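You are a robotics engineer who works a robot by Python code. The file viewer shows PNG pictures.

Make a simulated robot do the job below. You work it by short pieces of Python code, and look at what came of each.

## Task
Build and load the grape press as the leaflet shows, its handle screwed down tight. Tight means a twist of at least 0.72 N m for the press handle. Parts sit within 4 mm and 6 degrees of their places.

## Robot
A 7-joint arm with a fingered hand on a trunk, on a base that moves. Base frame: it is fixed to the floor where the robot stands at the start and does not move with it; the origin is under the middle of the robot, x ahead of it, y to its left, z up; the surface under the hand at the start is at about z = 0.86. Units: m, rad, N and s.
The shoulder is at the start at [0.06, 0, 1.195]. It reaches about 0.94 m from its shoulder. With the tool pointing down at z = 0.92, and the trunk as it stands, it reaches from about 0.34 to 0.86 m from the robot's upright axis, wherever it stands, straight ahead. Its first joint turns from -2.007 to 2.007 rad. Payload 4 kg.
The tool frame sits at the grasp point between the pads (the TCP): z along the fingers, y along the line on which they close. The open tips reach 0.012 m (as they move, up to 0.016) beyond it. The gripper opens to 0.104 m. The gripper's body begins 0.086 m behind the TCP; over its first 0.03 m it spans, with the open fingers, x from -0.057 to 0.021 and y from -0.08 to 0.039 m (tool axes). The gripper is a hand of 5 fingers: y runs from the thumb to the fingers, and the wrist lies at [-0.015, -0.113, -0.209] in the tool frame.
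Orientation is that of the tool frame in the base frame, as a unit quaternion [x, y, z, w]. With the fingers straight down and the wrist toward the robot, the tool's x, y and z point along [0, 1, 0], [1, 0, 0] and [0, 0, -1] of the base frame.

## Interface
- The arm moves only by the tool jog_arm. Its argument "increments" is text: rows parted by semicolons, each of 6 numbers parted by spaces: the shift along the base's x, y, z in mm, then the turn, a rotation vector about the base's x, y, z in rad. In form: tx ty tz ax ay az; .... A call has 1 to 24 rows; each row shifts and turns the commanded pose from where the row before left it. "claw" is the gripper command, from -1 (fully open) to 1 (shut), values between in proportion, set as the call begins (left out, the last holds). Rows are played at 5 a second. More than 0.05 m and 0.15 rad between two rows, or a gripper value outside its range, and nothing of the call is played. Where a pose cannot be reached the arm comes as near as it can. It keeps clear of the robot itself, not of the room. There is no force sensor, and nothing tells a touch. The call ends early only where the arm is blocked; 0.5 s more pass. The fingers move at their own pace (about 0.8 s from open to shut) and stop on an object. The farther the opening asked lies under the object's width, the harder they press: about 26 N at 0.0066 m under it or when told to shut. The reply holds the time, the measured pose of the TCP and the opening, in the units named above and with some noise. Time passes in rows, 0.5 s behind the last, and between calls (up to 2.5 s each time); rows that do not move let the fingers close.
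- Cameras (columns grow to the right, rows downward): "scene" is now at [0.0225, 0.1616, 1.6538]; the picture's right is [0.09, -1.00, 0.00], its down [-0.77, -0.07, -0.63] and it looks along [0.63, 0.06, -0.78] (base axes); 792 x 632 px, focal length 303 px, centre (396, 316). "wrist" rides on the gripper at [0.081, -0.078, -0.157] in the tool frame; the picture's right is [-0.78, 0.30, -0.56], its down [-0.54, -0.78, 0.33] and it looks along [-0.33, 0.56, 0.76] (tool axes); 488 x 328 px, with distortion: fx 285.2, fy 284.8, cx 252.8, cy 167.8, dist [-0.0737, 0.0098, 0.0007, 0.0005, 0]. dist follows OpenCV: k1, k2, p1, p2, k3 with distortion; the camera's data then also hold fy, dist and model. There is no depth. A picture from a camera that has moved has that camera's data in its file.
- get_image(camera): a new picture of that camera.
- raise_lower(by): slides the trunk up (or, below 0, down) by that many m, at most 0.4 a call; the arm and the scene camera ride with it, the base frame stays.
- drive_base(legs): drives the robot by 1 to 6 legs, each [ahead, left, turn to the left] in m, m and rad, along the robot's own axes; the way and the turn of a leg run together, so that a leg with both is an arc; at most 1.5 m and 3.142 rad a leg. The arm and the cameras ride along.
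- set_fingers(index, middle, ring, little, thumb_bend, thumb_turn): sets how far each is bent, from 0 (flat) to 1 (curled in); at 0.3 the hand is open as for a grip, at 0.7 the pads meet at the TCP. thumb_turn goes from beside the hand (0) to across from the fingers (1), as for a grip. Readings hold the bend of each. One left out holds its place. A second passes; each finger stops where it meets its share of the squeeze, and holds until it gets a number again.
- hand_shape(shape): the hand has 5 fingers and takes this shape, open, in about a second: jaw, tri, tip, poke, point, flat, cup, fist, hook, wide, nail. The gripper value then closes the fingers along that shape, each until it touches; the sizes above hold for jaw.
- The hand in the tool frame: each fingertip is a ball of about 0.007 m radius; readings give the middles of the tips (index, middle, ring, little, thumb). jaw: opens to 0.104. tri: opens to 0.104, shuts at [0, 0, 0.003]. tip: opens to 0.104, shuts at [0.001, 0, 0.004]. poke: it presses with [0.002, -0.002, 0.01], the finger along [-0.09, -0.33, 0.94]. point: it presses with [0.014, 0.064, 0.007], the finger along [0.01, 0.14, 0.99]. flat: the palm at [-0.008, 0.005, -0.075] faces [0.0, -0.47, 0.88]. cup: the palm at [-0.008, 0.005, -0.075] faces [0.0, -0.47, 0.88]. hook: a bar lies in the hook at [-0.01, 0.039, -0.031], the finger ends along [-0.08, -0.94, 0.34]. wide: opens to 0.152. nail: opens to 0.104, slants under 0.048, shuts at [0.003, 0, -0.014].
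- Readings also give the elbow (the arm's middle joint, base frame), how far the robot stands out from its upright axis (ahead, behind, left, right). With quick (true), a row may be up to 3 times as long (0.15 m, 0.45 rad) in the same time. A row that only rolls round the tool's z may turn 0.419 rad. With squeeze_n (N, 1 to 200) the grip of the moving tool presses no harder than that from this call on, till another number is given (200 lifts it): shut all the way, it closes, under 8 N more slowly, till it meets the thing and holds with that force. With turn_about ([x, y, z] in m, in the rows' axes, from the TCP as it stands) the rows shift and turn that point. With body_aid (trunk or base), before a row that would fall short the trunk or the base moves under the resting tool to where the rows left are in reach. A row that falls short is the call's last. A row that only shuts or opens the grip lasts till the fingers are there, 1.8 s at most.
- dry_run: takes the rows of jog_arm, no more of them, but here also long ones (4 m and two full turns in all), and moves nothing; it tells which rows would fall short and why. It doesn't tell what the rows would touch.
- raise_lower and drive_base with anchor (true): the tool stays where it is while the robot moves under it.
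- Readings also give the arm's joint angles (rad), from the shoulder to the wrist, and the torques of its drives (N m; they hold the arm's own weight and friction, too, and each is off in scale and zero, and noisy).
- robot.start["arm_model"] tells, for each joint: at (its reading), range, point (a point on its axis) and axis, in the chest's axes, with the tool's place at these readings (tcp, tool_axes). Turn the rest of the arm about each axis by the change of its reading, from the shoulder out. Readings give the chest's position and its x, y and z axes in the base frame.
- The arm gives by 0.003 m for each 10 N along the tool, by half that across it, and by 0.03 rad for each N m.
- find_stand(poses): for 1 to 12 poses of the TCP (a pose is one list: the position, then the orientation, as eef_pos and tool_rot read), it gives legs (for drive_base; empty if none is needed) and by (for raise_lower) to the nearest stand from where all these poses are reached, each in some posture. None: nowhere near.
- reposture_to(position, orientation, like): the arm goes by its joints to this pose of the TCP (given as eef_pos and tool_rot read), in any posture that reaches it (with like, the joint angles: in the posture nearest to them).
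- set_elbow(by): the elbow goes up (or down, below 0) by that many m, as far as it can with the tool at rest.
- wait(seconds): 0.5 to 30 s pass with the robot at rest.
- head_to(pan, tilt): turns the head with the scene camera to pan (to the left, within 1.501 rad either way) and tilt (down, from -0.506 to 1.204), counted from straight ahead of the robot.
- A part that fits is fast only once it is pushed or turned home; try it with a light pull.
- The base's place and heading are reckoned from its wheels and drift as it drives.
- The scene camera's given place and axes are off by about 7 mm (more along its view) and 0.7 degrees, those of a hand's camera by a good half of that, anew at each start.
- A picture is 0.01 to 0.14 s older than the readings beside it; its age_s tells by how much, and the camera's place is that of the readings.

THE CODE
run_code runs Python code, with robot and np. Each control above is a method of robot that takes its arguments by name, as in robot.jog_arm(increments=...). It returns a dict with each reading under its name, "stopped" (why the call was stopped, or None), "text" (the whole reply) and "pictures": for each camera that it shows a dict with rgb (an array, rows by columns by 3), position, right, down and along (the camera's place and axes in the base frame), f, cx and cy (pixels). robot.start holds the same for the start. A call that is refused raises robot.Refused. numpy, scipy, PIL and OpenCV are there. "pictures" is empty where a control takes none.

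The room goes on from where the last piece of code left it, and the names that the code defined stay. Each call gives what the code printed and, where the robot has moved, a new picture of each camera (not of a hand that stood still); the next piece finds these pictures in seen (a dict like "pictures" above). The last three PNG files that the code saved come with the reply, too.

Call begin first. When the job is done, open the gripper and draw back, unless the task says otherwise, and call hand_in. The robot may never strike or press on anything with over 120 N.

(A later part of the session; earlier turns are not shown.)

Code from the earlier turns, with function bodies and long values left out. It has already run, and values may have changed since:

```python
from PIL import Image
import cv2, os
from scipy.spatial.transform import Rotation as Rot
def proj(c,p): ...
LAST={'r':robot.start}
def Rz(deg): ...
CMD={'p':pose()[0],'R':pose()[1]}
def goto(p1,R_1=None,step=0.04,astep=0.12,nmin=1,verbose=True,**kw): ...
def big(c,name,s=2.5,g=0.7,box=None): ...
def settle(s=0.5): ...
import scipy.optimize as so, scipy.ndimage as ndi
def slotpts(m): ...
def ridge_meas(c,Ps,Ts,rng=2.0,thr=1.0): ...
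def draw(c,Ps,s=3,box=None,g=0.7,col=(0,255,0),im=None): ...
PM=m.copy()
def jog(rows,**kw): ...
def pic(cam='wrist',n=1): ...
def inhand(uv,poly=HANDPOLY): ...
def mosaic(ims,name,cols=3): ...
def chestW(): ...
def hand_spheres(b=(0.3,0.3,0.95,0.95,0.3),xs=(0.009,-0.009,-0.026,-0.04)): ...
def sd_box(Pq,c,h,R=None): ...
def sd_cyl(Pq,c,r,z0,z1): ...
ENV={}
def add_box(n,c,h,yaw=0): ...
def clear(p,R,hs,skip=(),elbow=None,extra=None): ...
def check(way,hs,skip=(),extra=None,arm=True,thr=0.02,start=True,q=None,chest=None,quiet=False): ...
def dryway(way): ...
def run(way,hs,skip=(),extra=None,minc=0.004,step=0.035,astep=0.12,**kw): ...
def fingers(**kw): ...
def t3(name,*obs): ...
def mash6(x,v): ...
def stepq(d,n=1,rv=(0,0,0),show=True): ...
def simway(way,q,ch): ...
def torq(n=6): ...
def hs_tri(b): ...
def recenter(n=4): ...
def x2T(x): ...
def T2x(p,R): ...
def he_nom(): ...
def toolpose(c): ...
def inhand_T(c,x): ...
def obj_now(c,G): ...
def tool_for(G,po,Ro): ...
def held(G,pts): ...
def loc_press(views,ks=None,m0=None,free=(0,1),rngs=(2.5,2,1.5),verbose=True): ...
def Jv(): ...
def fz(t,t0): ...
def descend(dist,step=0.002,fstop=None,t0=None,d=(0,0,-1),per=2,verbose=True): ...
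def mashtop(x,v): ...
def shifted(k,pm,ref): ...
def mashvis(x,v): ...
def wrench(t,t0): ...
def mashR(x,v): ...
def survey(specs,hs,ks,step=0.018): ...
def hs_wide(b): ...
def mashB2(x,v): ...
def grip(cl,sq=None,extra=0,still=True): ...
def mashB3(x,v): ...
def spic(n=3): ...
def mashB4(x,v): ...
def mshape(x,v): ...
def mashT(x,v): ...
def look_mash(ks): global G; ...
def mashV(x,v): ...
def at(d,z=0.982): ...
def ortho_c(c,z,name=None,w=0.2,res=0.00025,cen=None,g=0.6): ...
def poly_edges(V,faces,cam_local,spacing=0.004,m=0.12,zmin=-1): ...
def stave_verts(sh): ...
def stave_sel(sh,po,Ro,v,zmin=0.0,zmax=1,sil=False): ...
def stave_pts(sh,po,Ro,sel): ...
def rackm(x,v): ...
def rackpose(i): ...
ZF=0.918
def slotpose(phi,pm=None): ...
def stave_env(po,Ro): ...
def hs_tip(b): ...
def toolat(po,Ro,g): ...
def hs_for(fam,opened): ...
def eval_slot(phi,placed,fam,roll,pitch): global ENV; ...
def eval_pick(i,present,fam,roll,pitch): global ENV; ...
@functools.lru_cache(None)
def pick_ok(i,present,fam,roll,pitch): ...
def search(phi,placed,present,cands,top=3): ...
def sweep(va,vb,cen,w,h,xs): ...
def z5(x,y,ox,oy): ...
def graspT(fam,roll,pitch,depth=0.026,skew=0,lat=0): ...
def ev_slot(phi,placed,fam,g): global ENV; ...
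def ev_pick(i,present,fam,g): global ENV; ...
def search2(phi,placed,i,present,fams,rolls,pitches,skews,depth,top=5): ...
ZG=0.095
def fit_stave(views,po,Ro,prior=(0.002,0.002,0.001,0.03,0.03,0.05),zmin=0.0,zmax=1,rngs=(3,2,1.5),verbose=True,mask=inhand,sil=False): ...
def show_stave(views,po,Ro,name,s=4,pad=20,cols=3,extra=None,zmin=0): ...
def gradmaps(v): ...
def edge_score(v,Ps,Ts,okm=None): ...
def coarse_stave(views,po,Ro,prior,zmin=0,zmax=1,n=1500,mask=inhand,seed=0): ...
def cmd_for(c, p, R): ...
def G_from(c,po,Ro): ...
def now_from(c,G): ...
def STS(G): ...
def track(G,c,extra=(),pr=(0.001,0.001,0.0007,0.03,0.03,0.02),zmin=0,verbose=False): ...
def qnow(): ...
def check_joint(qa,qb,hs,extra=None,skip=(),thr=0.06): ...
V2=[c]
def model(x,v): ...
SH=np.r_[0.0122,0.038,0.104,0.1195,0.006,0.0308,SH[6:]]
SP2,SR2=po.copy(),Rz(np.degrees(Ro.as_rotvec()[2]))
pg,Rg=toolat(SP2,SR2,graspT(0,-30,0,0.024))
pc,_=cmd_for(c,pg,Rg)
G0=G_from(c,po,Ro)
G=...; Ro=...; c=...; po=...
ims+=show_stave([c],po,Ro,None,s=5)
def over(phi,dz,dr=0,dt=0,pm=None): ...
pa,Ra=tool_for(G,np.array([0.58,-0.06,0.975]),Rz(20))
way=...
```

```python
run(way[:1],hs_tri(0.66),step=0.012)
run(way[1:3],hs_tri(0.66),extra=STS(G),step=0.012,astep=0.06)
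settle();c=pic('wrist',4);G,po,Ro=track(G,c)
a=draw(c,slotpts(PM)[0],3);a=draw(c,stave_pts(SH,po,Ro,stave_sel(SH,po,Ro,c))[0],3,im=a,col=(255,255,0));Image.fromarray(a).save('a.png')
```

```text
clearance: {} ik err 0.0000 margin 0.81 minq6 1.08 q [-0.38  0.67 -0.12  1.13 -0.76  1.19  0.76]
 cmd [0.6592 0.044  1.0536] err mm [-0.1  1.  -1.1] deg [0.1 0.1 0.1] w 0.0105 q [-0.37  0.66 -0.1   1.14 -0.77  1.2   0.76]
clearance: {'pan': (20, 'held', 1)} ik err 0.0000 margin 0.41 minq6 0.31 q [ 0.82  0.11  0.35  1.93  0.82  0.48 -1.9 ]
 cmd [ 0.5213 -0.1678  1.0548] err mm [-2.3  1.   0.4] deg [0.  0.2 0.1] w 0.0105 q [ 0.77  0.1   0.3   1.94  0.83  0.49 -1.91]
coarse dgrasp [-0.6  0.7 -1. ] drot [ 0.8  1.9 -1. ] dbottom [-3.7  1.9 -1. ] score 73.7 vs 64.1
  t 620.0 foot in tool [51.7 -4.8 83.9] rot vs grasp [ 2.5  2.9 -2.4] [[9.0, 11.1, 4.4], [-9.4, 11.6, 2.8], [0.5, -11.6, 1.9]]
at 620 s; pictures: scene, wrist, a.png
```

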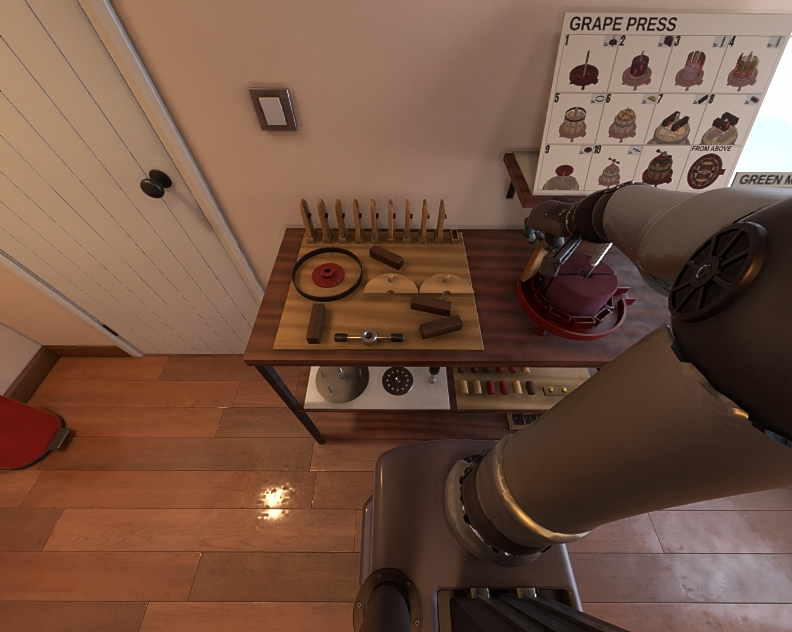

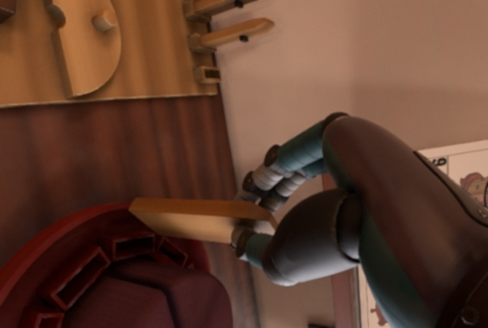

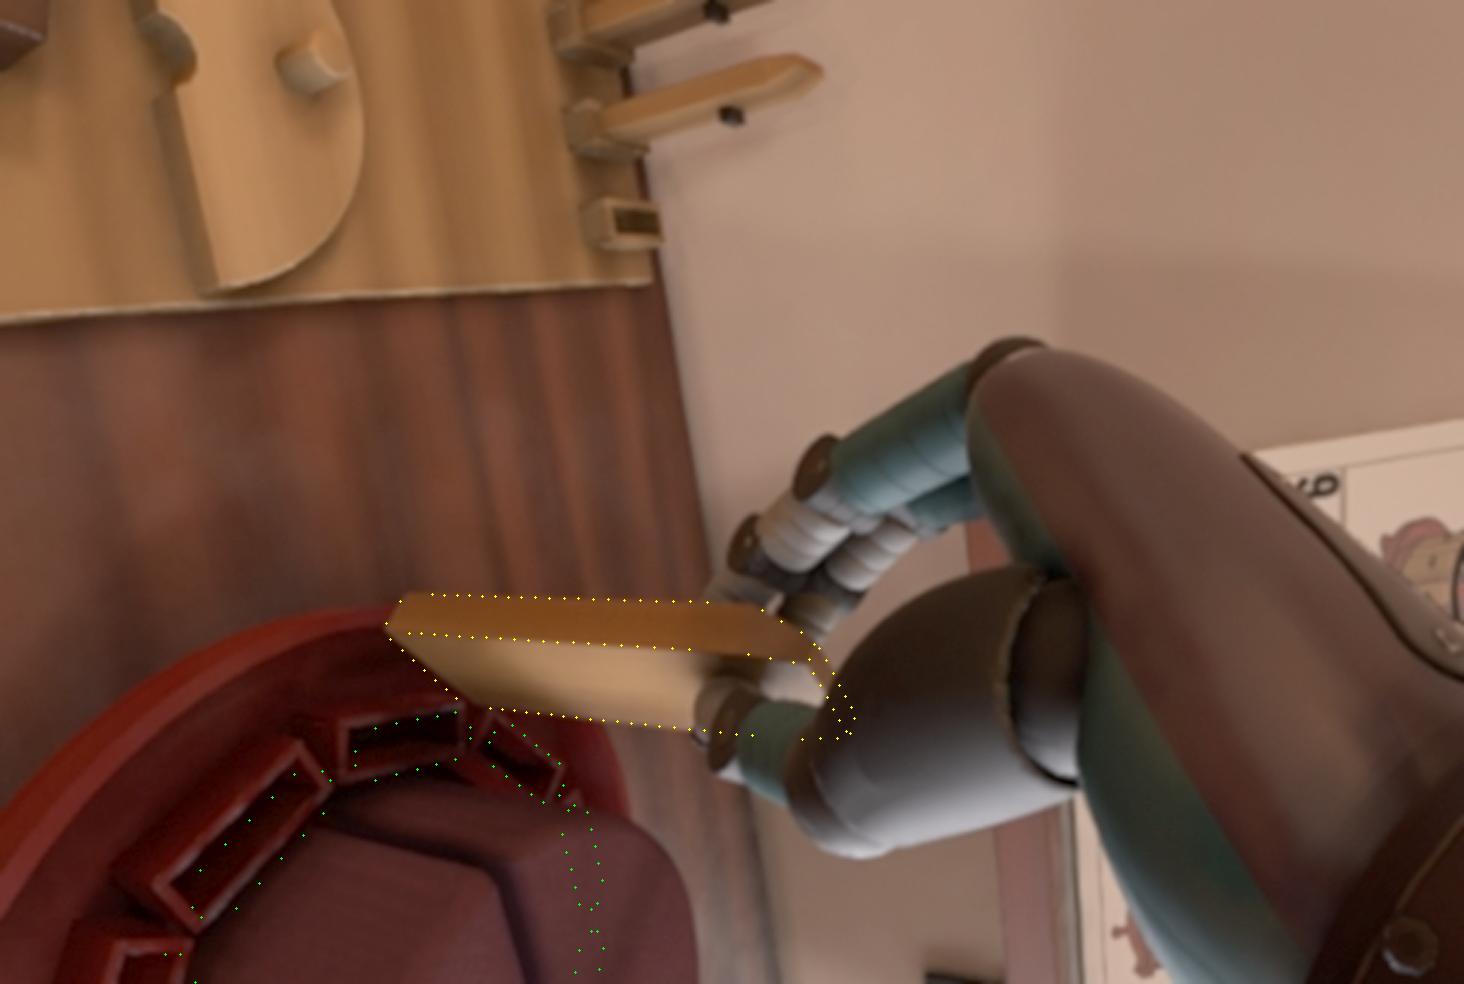

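```python
big(c,'a.png',7,g=0.5,box=(10,190,220,328));print(LAST['r']['robot x, y, heading'],LAST['r']['chest position'])
```

```text
[0.1386, 0.0613, 0.409] [0.1403, 0.0598, 1.0439]
at 620 s; pictures: a.png
```

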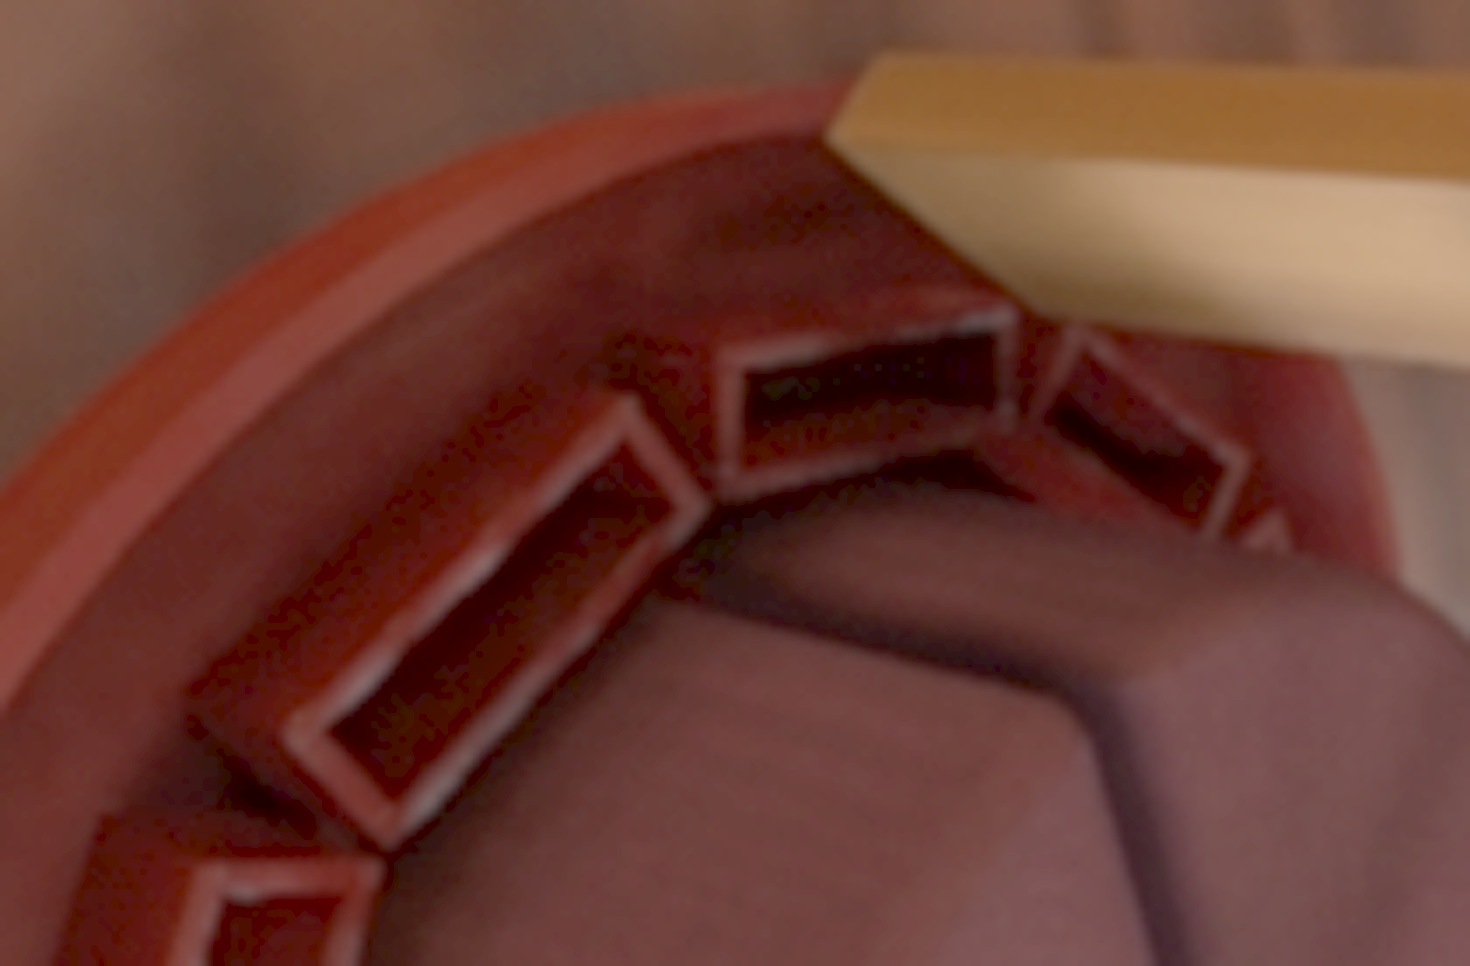

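```python
def hit_cyl(o,P,cen,r,z0,z1,n=40):
    s=np.linspace(0.004,0.6,n*3)[None,:,None];Q=P[:,None,:]+(o-P)[:,None,:]*s
    return ((np.linalg.norm(Q[...,:2]-cen,axis=2)<r)&(Q[...,2]>z0)&(Q[...,2]<z1)).any(1)
def stave_poly(v,po,Ro):
    V=np.vstack(stave_verts(SH));return cv2.convexHull(proj(v,po+Ro.apply(V)).astype(np.float32))
def hit_stave(o,P,po,Ro,m=0.0015):
    a=Ro.inv().apply(P-po);b=Ro.inv().apply(o-po)-a
    lo=np.array([-0.0061-m,-0.019-m,-m]);hi=np.array([0.0061+m,0.019+m,0.12+m])
    t1=(lo-a)/b;t2=(hi-a)/b;tn=np.minimum(t1,t2).max(1);tf=np.maximum(t1,t2).min(1)
    return (tf>tn)&(tf>0)
PLACED=[]
def slot_vis(v,pm,staves=()):
    Ps,Ts=slotpts(pm);o=v['position'];uv=proj(v,Ps);H,Wd=v['rgb'].shape[:2]
    ok=((Ps-o)@v['along']>0.05)&(uv[:,0]>4)&(uv[:,0]<Wd-5)&(uv[:,1]>4)&(uv[:,1]<H-5)
    d=Ps-o;ok&=(d@v['along'])/np.linalg.norm(d,axis=1)>0.6
    if 'raw' in v: ok&=~inhand(uv)
    ok&=~hit_cyl(o,Ps,pm[:2],0.0705,0.9,0.9945)
    ok&=~hit_cyl(o,Ps,pm[:2],0.010,0.9,1.115)
    for po,Ro in list(staves)+[slotpose(ph,pm) for ph in PLACED]: ok&=~hit_stave(o,Ps,po,Ro)
    return ok
def ridgemap(v):
    if 'rm' not in v:
        g=v['rgb'].astype(np.float32);g=np.log(g[...,0]*0.5+g[...,1]*0.5+g[...,2]*0.3+8)
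        v['rm']=[ndi.gaussian_filter(g,1.0,order=o) for o in((0,2),(1,1),(2,0))]
    return v['rm']
def ridge_score(v,Ps,Ts):
    uv=proj(v,Ps);t=proj(v,Ps+Ts*0.001)-uv;t/=np.linalg.norm(t,axis=1)[:,None];n=np.stack([-t[:,1],t[:,0]],1)
    A,B_,C=[ndi.map_coordinates(m,[uv[:,1],uv[:,0]],order=1,mode='constant') for m in ridgemap(v)]
    return np.tanh(-(A*n[:,0]**2+2*B_*n[:,0]*n[:,1]+C*n[:,1]**2)/0.08).sum()
def press_in(v,m0,staves=(),R=0.007,free=(0,1,2,3),prior=(0.003,0.003,0.0008,0.004),verbose=True):
    x=m0.copy();ok=slot_vis(v,x,staves);Ps,Ts=slotpts(x)
    if R:
        g=np.arange(-R,R+1e-9,0.0007);sc=[(ridge_score(v,Ps[ok]+[a,b,0],Ts[ok]),a,b) for a in g for b in g];s_,a,b=max(sc);x[:2]+=[a,b]
    free=list(free);x0=x.copy();x0[2:4]=PM[2:4]
    for rng in(1.5,1.2,1.0):
        ok0=slot_vis(v,x,staves);Ps,Ts=slotpts(x);q,nn,ok,w=ridge_meas(v,Ps,Ts,rng);ok&=ok0
        def res(y):
            xx=x.copy();xx[free]=y;e=((proj(v,slotpts(xx)[0])-q)*nn).sum(1)[ok]/0.4
            return np.r_[e/np.sqrt(np.sqrt(1+e*e)),(xx[:4]-x0[:4])/np.array(prior)]
        s=so.least_squares(res,x[free],x_scale=0.001);x[free]=s.x
    if verbose: print('  press shift mm',np.round((x[:3]-PM[:3])*1000,1),'yaw',np.round(np.degrees(x[3]-PM[3]),2),'n',ok.sum(),'/',ok0.sum(),'med',np.round(np.median(np.abs(s.fun[:-4]))*0.4,2))
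    return x
def view_ins(c,pm,po,Ro,phi,s=7,half=(60,45),raw=True):
    u,v_=proj(c,over(phi,0,pm=pm)[0])[0];H,Wd=c['rgb'].shape[:2]
    x0=int(np.clip(u-half[0],0,Wd-2*half[0]));y0=int(np.clip(v_-half[1],0,H-2*half[1]));box=(x0,y0,x0+2*half[0],y0+2*half[1])
    Ps=slotpts(pm)[0];a=draw(c,Ps[slot_vis(c,pm,[(po,Ro)])],s,box,g=0.55)
    a=draw(c,stave_pts(SH,po,Ro,stave_sel(SH,po,Ro,c))[0],s,box,im=a,col=(0,255,255))
    return [a,big(c,None,s,0.55,box)] if raw else [a]
pm=press_in(c,PM,[(po,Ro)]);pm2=press_in(c,pm,[(po,Ro)],prior=(0.005,0.005,0.005,0.02))
mosaic(view_ins(c,pm,po,Ro,72,half=(80,55),s=6),'a.png',2)
```

```text
press shift mm [-2.6  3.  -0.8] yaw -0.09 n 38 / 41 med 0.21
  press shift mm [-2.3  2.8 -1.3] yaw -0.11 n 38 / 41 med 0.23
at 620 s; pictures: a.png
```

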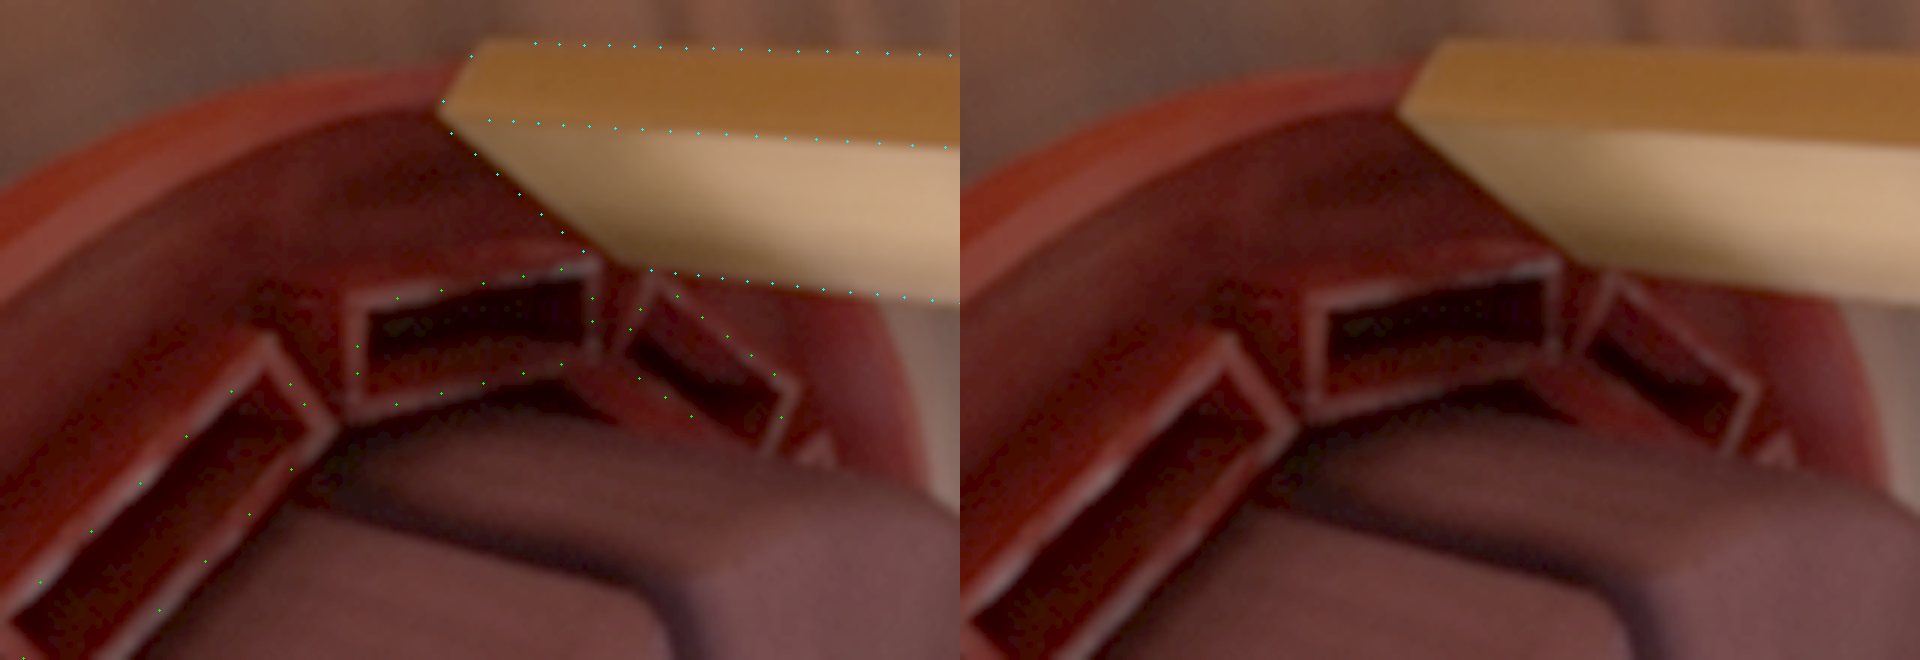

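```python
def edge_meas(c,Ps,Ts,rng=2.0,sig=0.6):
    if 'em' not in c: c['em']=[ndi.spline_filter(ndi.gaussian_filter(c['rgb'][...,k].astype(np.float32),sig),3) for k in range(3)]
    im=c['em']
    uv=proj(c,Ps);t=proj(c,Ps+Ts*0.001)-uv;t/=np.linalg.norm(t,axis=1)[:,None]+1e-12;nn=np.stack([-t[:,1],t[:,0]],1)
    ss=np.arange(-rng-0.5,rng+0.51,0.125);gr=0;mean=0
    for g in im:
        prof=0
        for o in(-1,0,1):
            q=uv[:,None,:]+ss[None,:,None]*nn[:,None,:]+o*t[:,None,:]
            prof=prof+ndi.map_coordinates(g,[q[...,1],q[...,0]],order=3,mode='nearest',prefilter=False)/3
        gr=gr+(prof[:,8:]-prof[:,:-8])**2;mean=mean+prof.mean(1)/3
    gr=np.sqrt(gr)/(mean[:,None]+10);i=gr.argmax(1);H,Wd=im[0].shape
    ok=(i>0)&(i<gr.shape[1]-1)&(gr.max(1)>0.04)&(uv[:,0]>2)&(uv[:,0]<Wd-3)&(uv[:,1]>2)&(uv[:,1]<H-3)
    s=ss[4:-4][i]
    return uv+s[:,None]*nn,nn,ok,gr.max(1)
ST={'G':G,'pm':pm}
def stave_mask(v,pm):
    return inhand
def fit_held(c,G,pm=None,zcut=None,pr=(0.0007,0.0007,0.0007,0.02,0.02,0.02),coarse=True,zfoot=None):
    # fit the held stave, skipping points hidden by mash / other staves / below zcut
    po,Ro=now_from(c,G)
    sel=stave_sel(SH,po,Ro,c);Ps=stave_pts(SH,po,Ro,sel)[0];ok=~inhand(proj(c,Ps))
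    if pm is not None:
        ok&=~hit_cyl(c['position'],Ps,pm[:2],0.0705,0.9,0.9945)&~hit_cyl(c['position'],Ps,pm[:2],0.010,0.9,1.115)
        for ph in PLACED: ok&=~hit_stave(c['position'],Ps,*slotpose(ph,pm))
    if zcut is not None: ok&=Ps[:,2]>zcut
    sel=sel[ok];gp=po+Ro.apply([0,0,ZG]);pr=np.array(pr)
    def T(x):
        R=Rot.from_rotvec(x[3:])*Ro;return gp+x[:3]-R.apply([0,0,ZG]),R
    def model(x,v): return stave_pts(SH,*T(x),sel)
    x=np.zeros(6)
    if coarse:
        loc=stave_pts(SH,np.zeros(3),Rot.identity(),sel);rg=np.random.default_rng(0)
        def f(x):
            p,R=T(x);M=R.as_matrix();return edge_score(c,loc[0]@M.T+p,loc[1]@M.T)-0.5*np.sum((x/pr)**2)
        X=rg.normal(size=(400,6))*pr;X[0]=0;F=np.array([f(x) for x in X])
        for sc in(0.4,0.15):
            top=X[np.argsort(-F)[:6]];X=np.vstack([top,np.repeat(top,25,0)+rg.normal(size=(150,6))*pr*sc]);F=np.array([f(x) for x in X])
        x=X[F.argmax()]
    for rng in(1.75,1.25,1.0):
        Ps,Ts=model(x,c);q,nn,ok,w=edge_meas(c,Ps,Ts,rng)
        def res(y):
            e=((proj(c,model(y,c)[0])-q)*nn).sum(1)[ok]/0.5
            ex=[] if zfoot is None else [(T(y)[0][2]-zfoot)/0.0002]
            return np.r_[e/np.sqrt(np.sqrt(1+e*e)),y/pr,ex]
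        s=so.least_squares(res,x,x_scale=0.001);x=s.x
    po,Ro=T(x);return po,Ro,(int(ok.sum()),len(ok),round(float(np.median(np.abs(s.fun[:ok.sum()])))*0.5,2))
def ins_meas(phi,n=4,contact=False,zcut=None,R=0.002,show=None,pr=(0.0007,0.0007,0.0007,0.02,0.02,0.02)):
    c=pic('wrist',n);G=ST['G']
    pm=press_in(c,ST['pm'],[now_from(c,G)],R=R)
    po,Ro,inf=fit_held(c,G,pm,zcut=zcut,zfoot=pm[2]+0.0003 if contact else None,pr=pr)
    ST.update(G=G_from(c,po,Ro),pm=pm,c=c,po=po,Ro=Ro)
    ps,Rs=over(phi,0,pm=pm);e=Rs.inv().apply(po-ps);er=np.degrees((Rs.inv()*Ro).as_rotvec())
    print('  t',LAST['r']['time'],'foot r,t,z',np.round(e*1000,1),'rot',np.round(er,1),inf,'G',np.round(ST['G'][0]*1000,1),'grasp pt',np.round((ST['G'][0]+ST['G'][1].apply([0,0,0.094]))*1000,1))
    if show: mosaic(view_ins(c,pm,po,Ro,phi),show,2)
    return e,er
def ins_move(phi,dz,dr=0,dt=0,tilt=(0,0,0),step=0.003,astep=0.02,rot=True):
    # move so the foot comes to (dr,dt,dz) over the slot rim
    c=ST['c'];ps,Rs=over(phi,dz,dr,dt,ST['pm']);Rs=Rs*Rot.from_rotvec(np.radians(tilt))
    pt,Rt_=toolpose(c);pc,Rc_=c['cmd']
    if not rot: Rs=ST['Ro']
    p,R=tool_for(ST['G'],ps,Rs)
    goto(pc+(p-pt),(R*Rt_.inv())*Rc_,step=step,astep=astep,verbose=False)
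po,Ro,inf=fit_held(c,G,pm);print(inf);G=G_from(c,po,Ro);print(G[0],np.degrees((G0[1].inv()*G[1]).as_rotvec()))
ST.update(G=G,c=c,po=po,Ro=Ro)
check([tool_for(G,*over(36,0.011,0.002,0,pm))],hs_tri(0.66),extra=STS(G))
ins_move(36,0.011,0.002,0,step=0.005);settle()
ins_meas(36,show='a.png')
```

```text
(75, 82, 0.13)
[ 0.0515 -0.0045  0.0834] [ 2.5946  2.5301 -2.2569]
clearance: {'mash': (5, 'held', 0), 'pan': (11, 'held', 0), 'ledge': (16, 'middle', 0)} ik err 0.0000 margin 0.41 minq6 0.48 q [ 0.85  0.28  0.33  1.77  0.84  0.51 -2.03]
  press shift mm [-3.9  1.9  0.1] yaw 0.06 n 22 / 25 med 0.2
  t 623.9 foot r,t,z [ 2.4 -0.6 12.1] rot [ 0.1  0.  -0.1] (63, 71, 0.11) G [51.7 -4.7 83.1] grasp pt [ 0.7 -0.8  4.2]
at 624 s; pictures: scene, wrist, a.png
```

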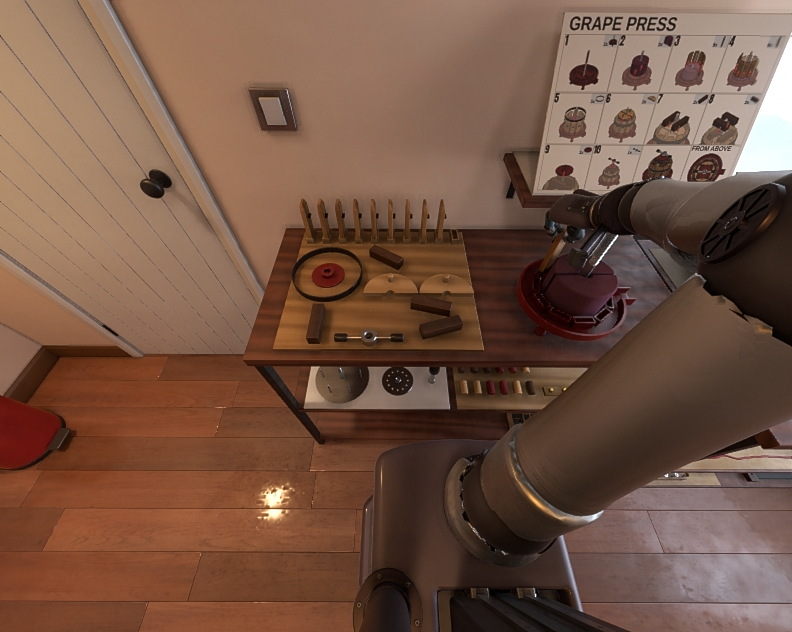

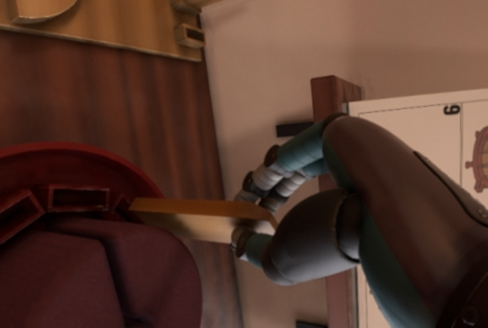

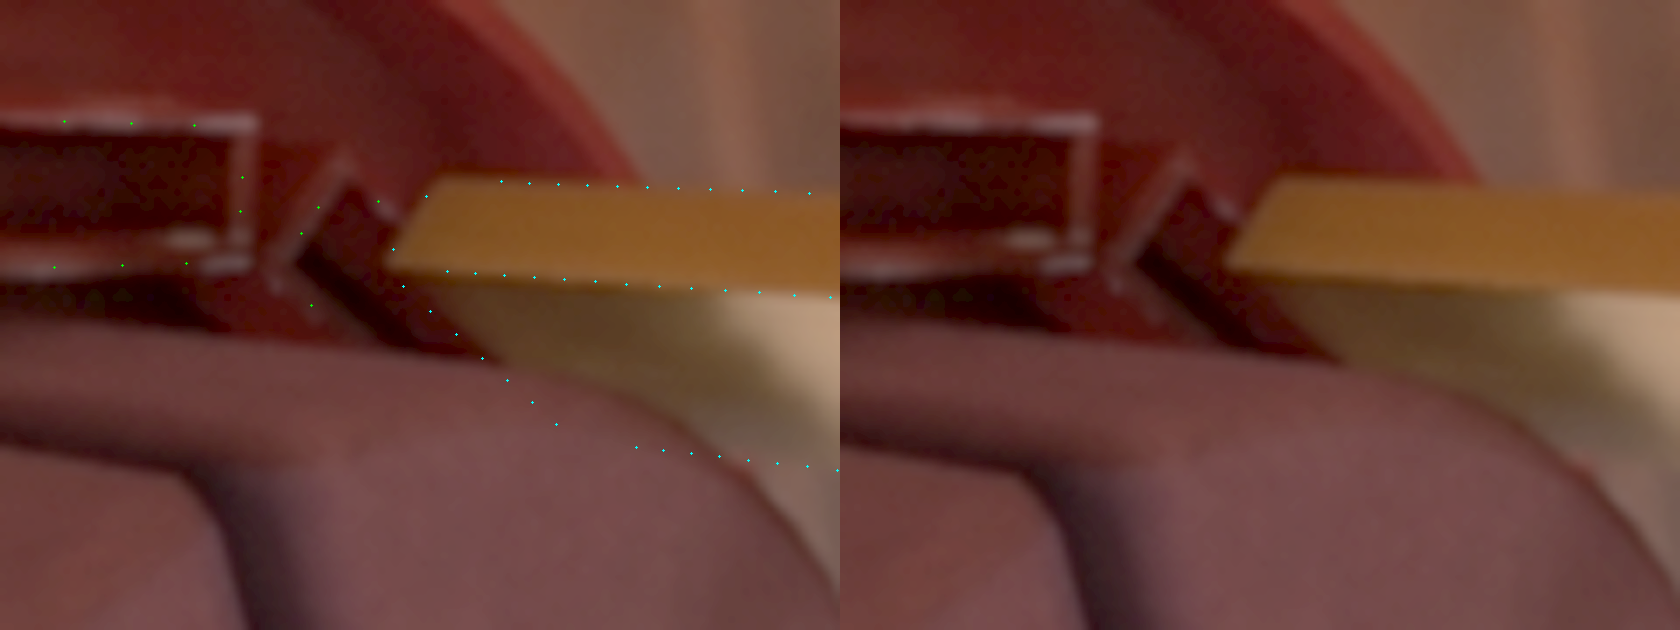

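```python
ins_move(36,0.003,step=0.002);settle()
e,er=ins_meas(36,show='a.png')
```

```text
press shift mm [-3.6  1.7  0.1] yaw 0.04 n 24 / 25 med 0.22
  t 625.8 foot r,t,z [-1.2  5.6  4.8] rot [3.  0.9 0.9] (61, 67, 0.14) G [56.  -6.3 80.3] grasp pt [ 1.1 -0.9  4.2]
at 626 s; pictures: scene, wrist, a.png
```

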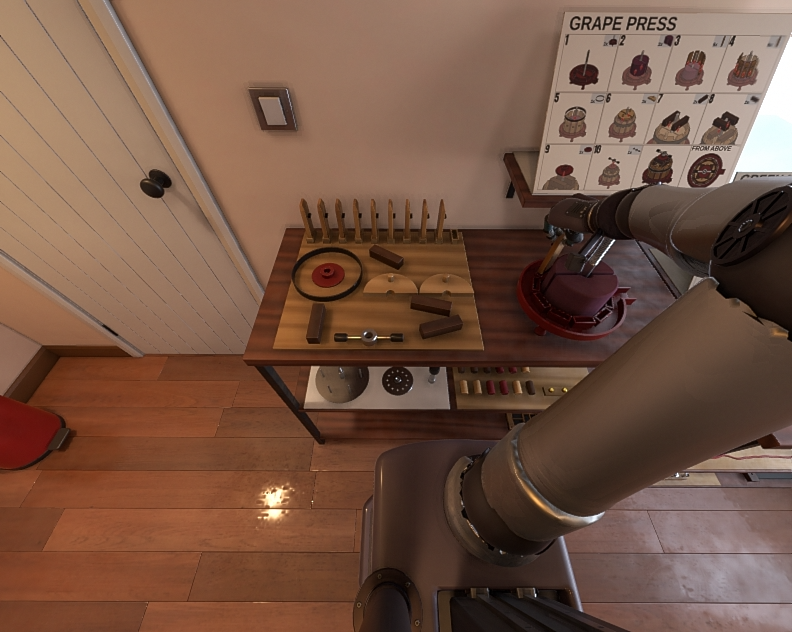

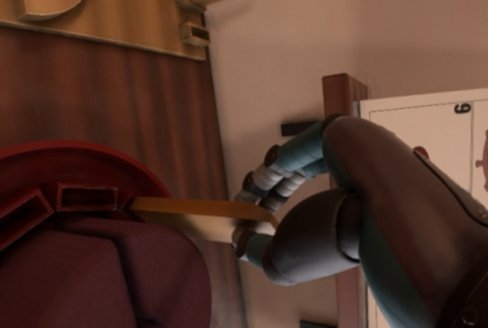

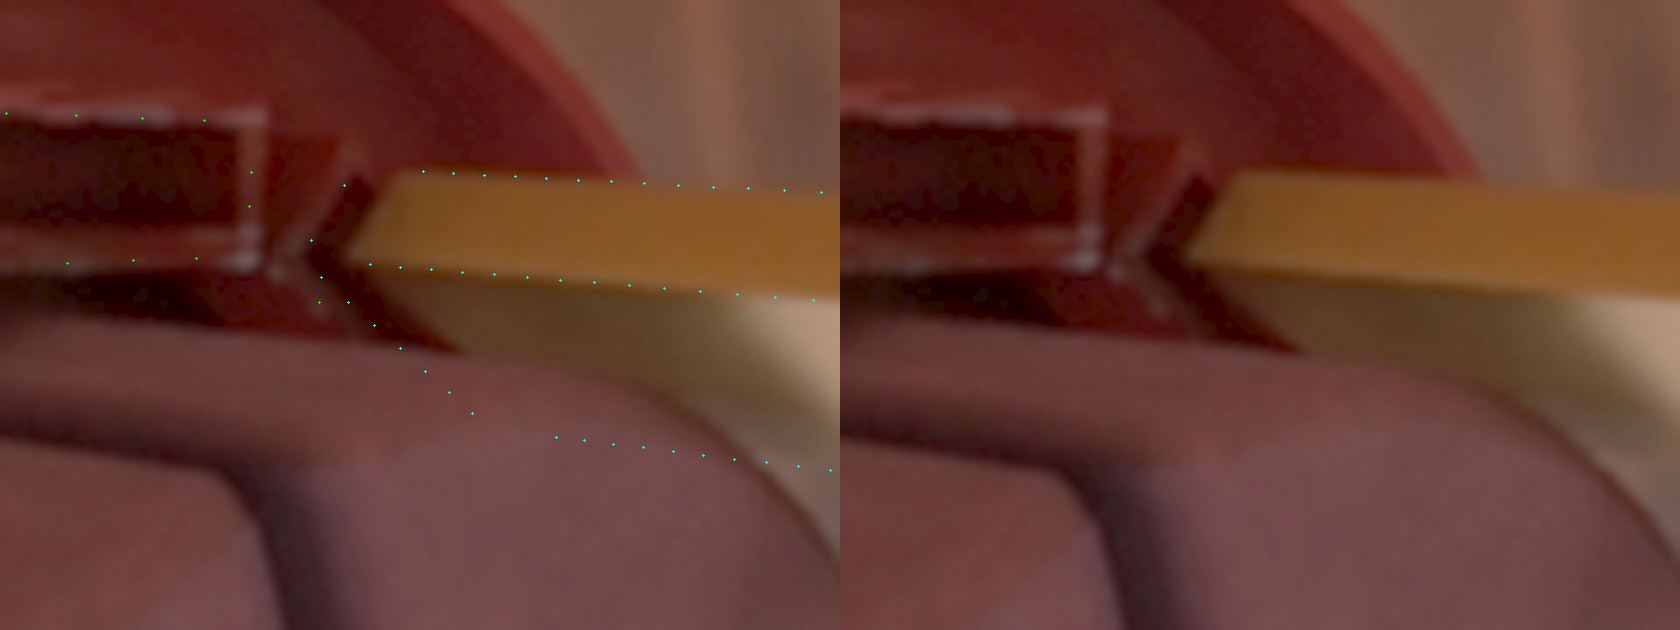

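```python
def ins_meas(phi,n=4,contact=False,zcut=None,R=0.002,show=None,pr=(0.0005,0.0005,0.0005,0.01,0.01,0.01),coarse=False,c=None):
    c=pic('wrist',n) if c is None else c;G=ST['G']
    pm=press_in(c,ST['pm'],[now_from(c,G)],R=R)
    po,Ro,inf=fit_held(c,G,pm,zcut=zcut,zfoot=pm[2]+0.0003 if contact else None,pr=pr,coarse=coarse)
    ST.update(Gold=G,G=G_from(c,po,Ro),pm=pm,c=c,po=po,Ro=Ro)
    ps,Rs=over(phi,0,pm=pm);e=Rs.inv().apply(po-ps);er=np.degrees((Rs.inv()*Ro).as_rotvec())
    print('  t',LAST['r']['time'],'foot r,t,z',np.round(e*1000,1),'rot',np.round(er,1),inf,'G',np.round(ST['G'][0]*1000,1),'grasp pt',np.round((ST['G'][0]+ST['G'][1].apply([0,0,0.094]))*1000,1))
    if show: mosaic(view_ins(c,pm,po,Ro,phi),show,2)
    return e,er
ST['G']=G
e,er=ins_meas(36,show='a.png')
```

```text
press shift mm [-3.7  1.7  0.2] yaw 0.03 n 24 / 25 med 0.22
  t 625.8 foot r,t,z [2.  0.1 5.2] rot [ 0.1 -0.8  0.3] (61, 67, 0.13) G [51.2 -3.4 83.1] grasp pt [ 0.2 -0.6  4.1]
at 626 s; pictures: a.png
```

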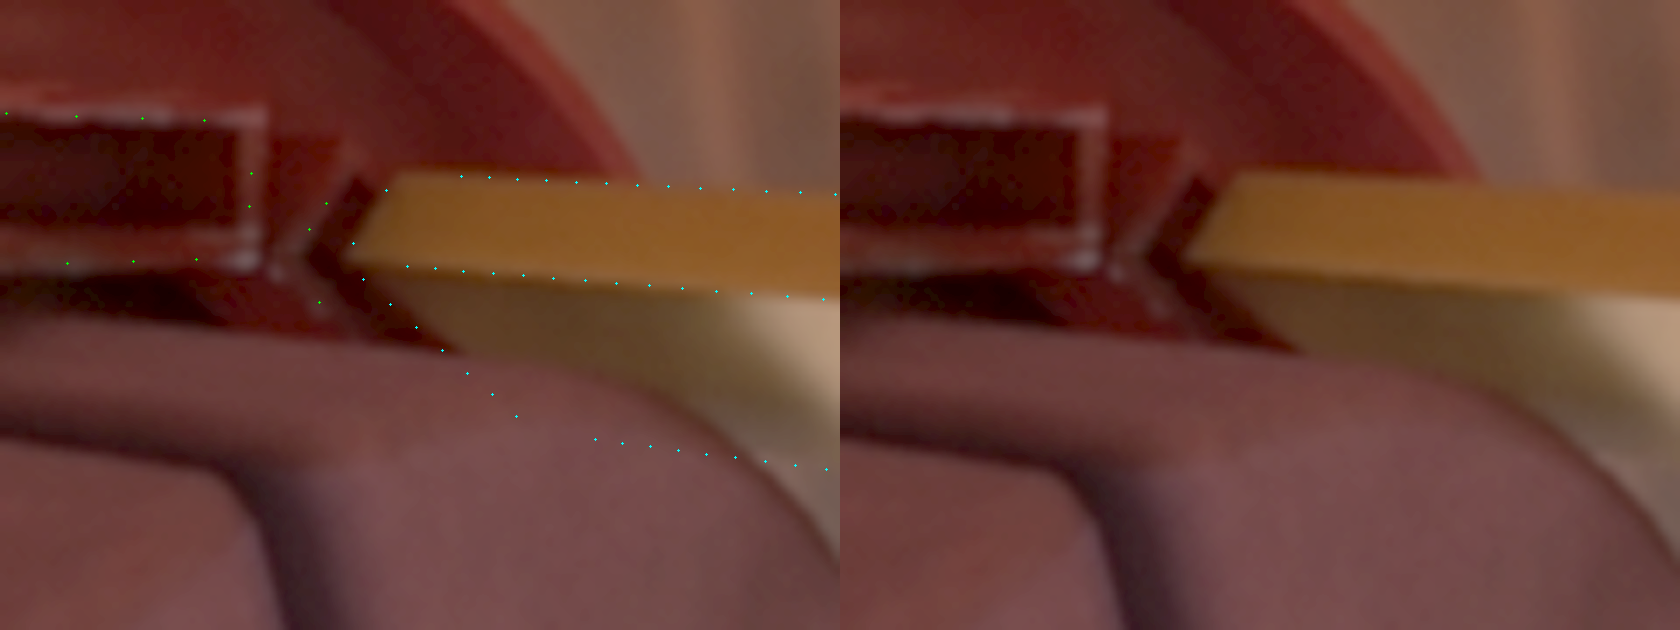

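```python
ins_move(36,0.0025,step=0.001);settle()
e,er=ins_meas(36)
t0=torq(3)
e,er=ins_meas(36,show='a.png')
```

```text
press shift mm [-4.3  2.3 -0.1] yaw 0.02 n 24 / 26 med 0.26
  t 627.1 foot r,t,z [ 2.3 -0.4  3.9] rot [ 0.2 -1.3  0.5] (58, 67, 0.14) G [50.9 -1.  82.1] grasp pt [-0.7 -0.4  3.5]
  press shift mm [-4.2  2.3 -0.1] yaw 0.02 n 24 / 26 med 0.26
  t 628.6 foot r,t,z [ 2.3 -0.4  4.2] rot [ 0.2 -1.4  0.3] (56, 68, 0.13) G [50.6 -0.9 81.8] grasp pt [-1.  -0.4  3.2]
at 629 s; pictures: scene, wrist, a.png
```

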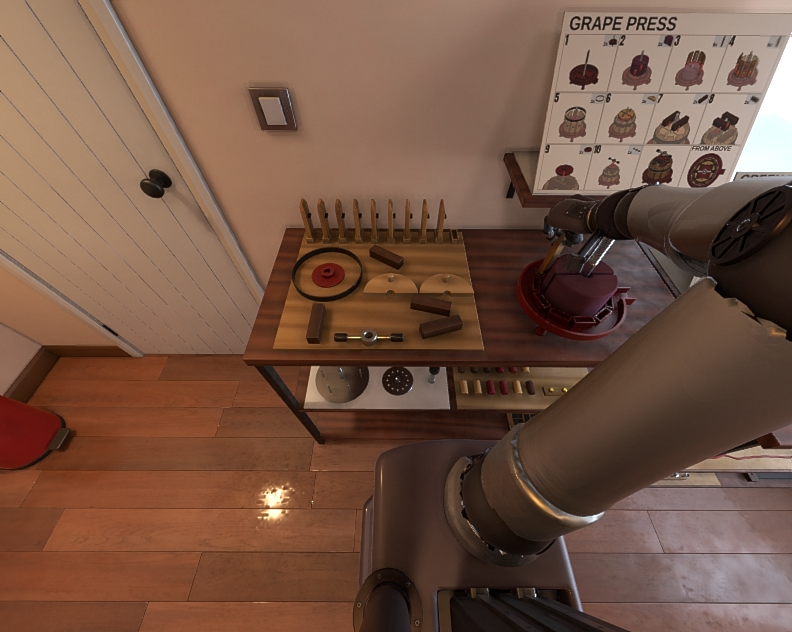

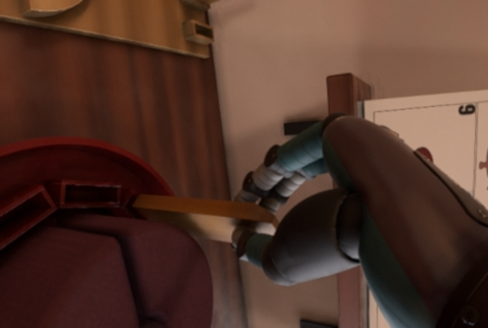

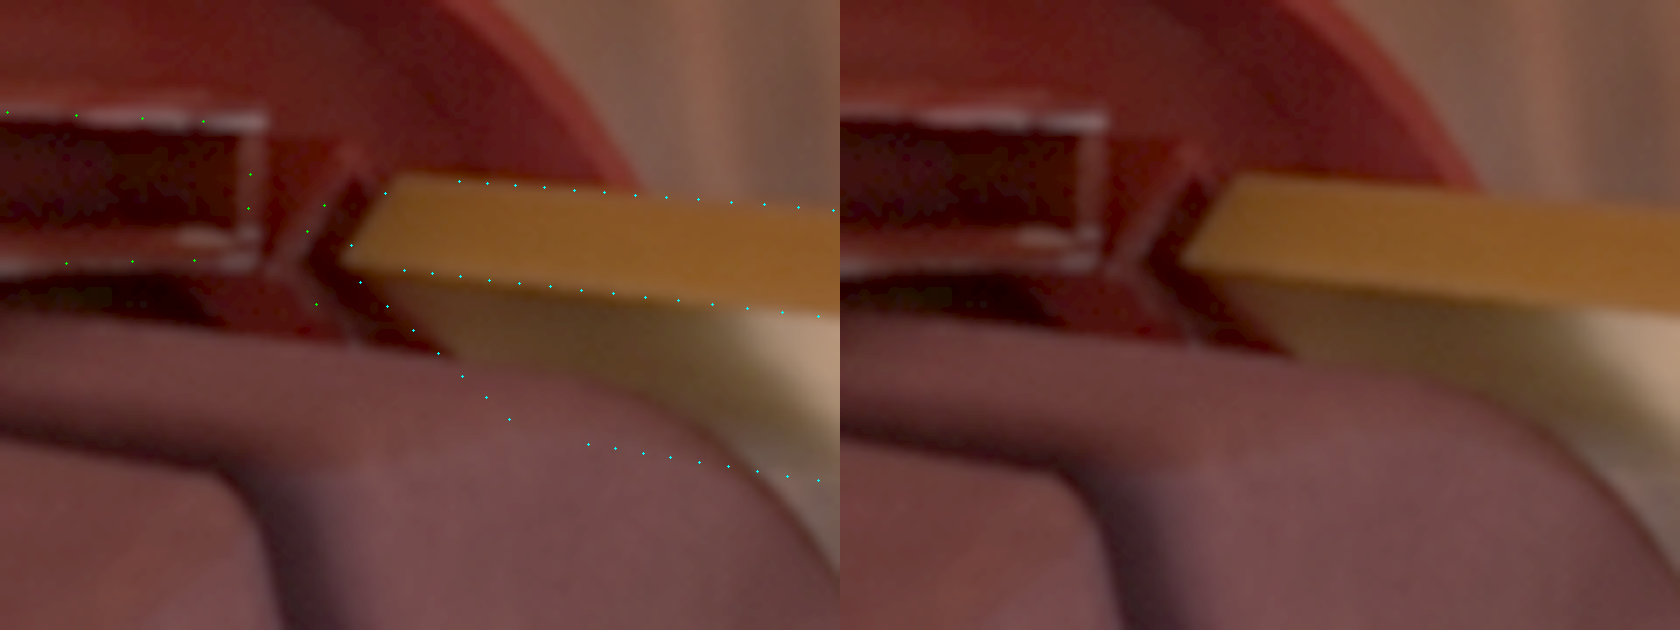

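```python
cs=[ST['c']]
for k in range(4):
    jog([np.r_[0,0,1.5,0,0,0]]);t=torq(2);print('Fz vs before',round(fz(t,t0),2))
    ins_meas(36);cs.append(ST['c'])
u,v_=proj(cs[0],over(36,0,pm=ST['pm'])[0])[0]
mosaic([big(k,None,7,0.5,(100,180,180,235)) for k in cs],'a.png',3)
```

```text
Fz vs before -2.04
  press shift mm [-4.   2.3  0.4] yaw 0.09 n 23 / 26 med 0.22
  t 630.2 foot r,t,z [ 2.  -0.2  4.9] rot [ 0.4 -1.5 -0.1] (59, 66, 0.15) G [50.9 -0.7 81.5] grasp pt [-0.9 -0.5  3. ]
Fz vs before -4.37
  press shift mm [-5.4  3.2  0.1] yaw 0.01 n 23 / 26 med 0.22
  t 631.7 foot r,t,z [ 2.5 -0.7  4.1] rot [ 0.5 -1.3 -0.6] (61, 68, 0.14) G [51.3 -1.2 81.7] grasp pt [-0.3 -0.6  3.1]
Fz vs before -4.67
  press shift mm [-4.5  2.   0.5] yaw 0.13 n 24 / 26 med 0.25
  t 633.5 foot r,t,z [1.1 0.8 6.8] rot [ 0.3 -0.3 -0.6] (67, 69, 0.13) G [51.3 -2.9 81.6] grasp pt [-0.2 -0.9  3. ]
Fz vs before -4.67
  press shift mm [-4.4  1.7 -0.4] yaw 0.07 n 22 / 25 med 0.23
  t 635.1 foot r,t,z [0.9 0.6 6.7] rot [ 0.4 -0.2 -0.4] (66, 69, 0.13) G [51.5 -3.3 81.4] grasp pt [-0.2 -0.9  2.9]
at 635 s; pictures: scene, wrist, a.png
```

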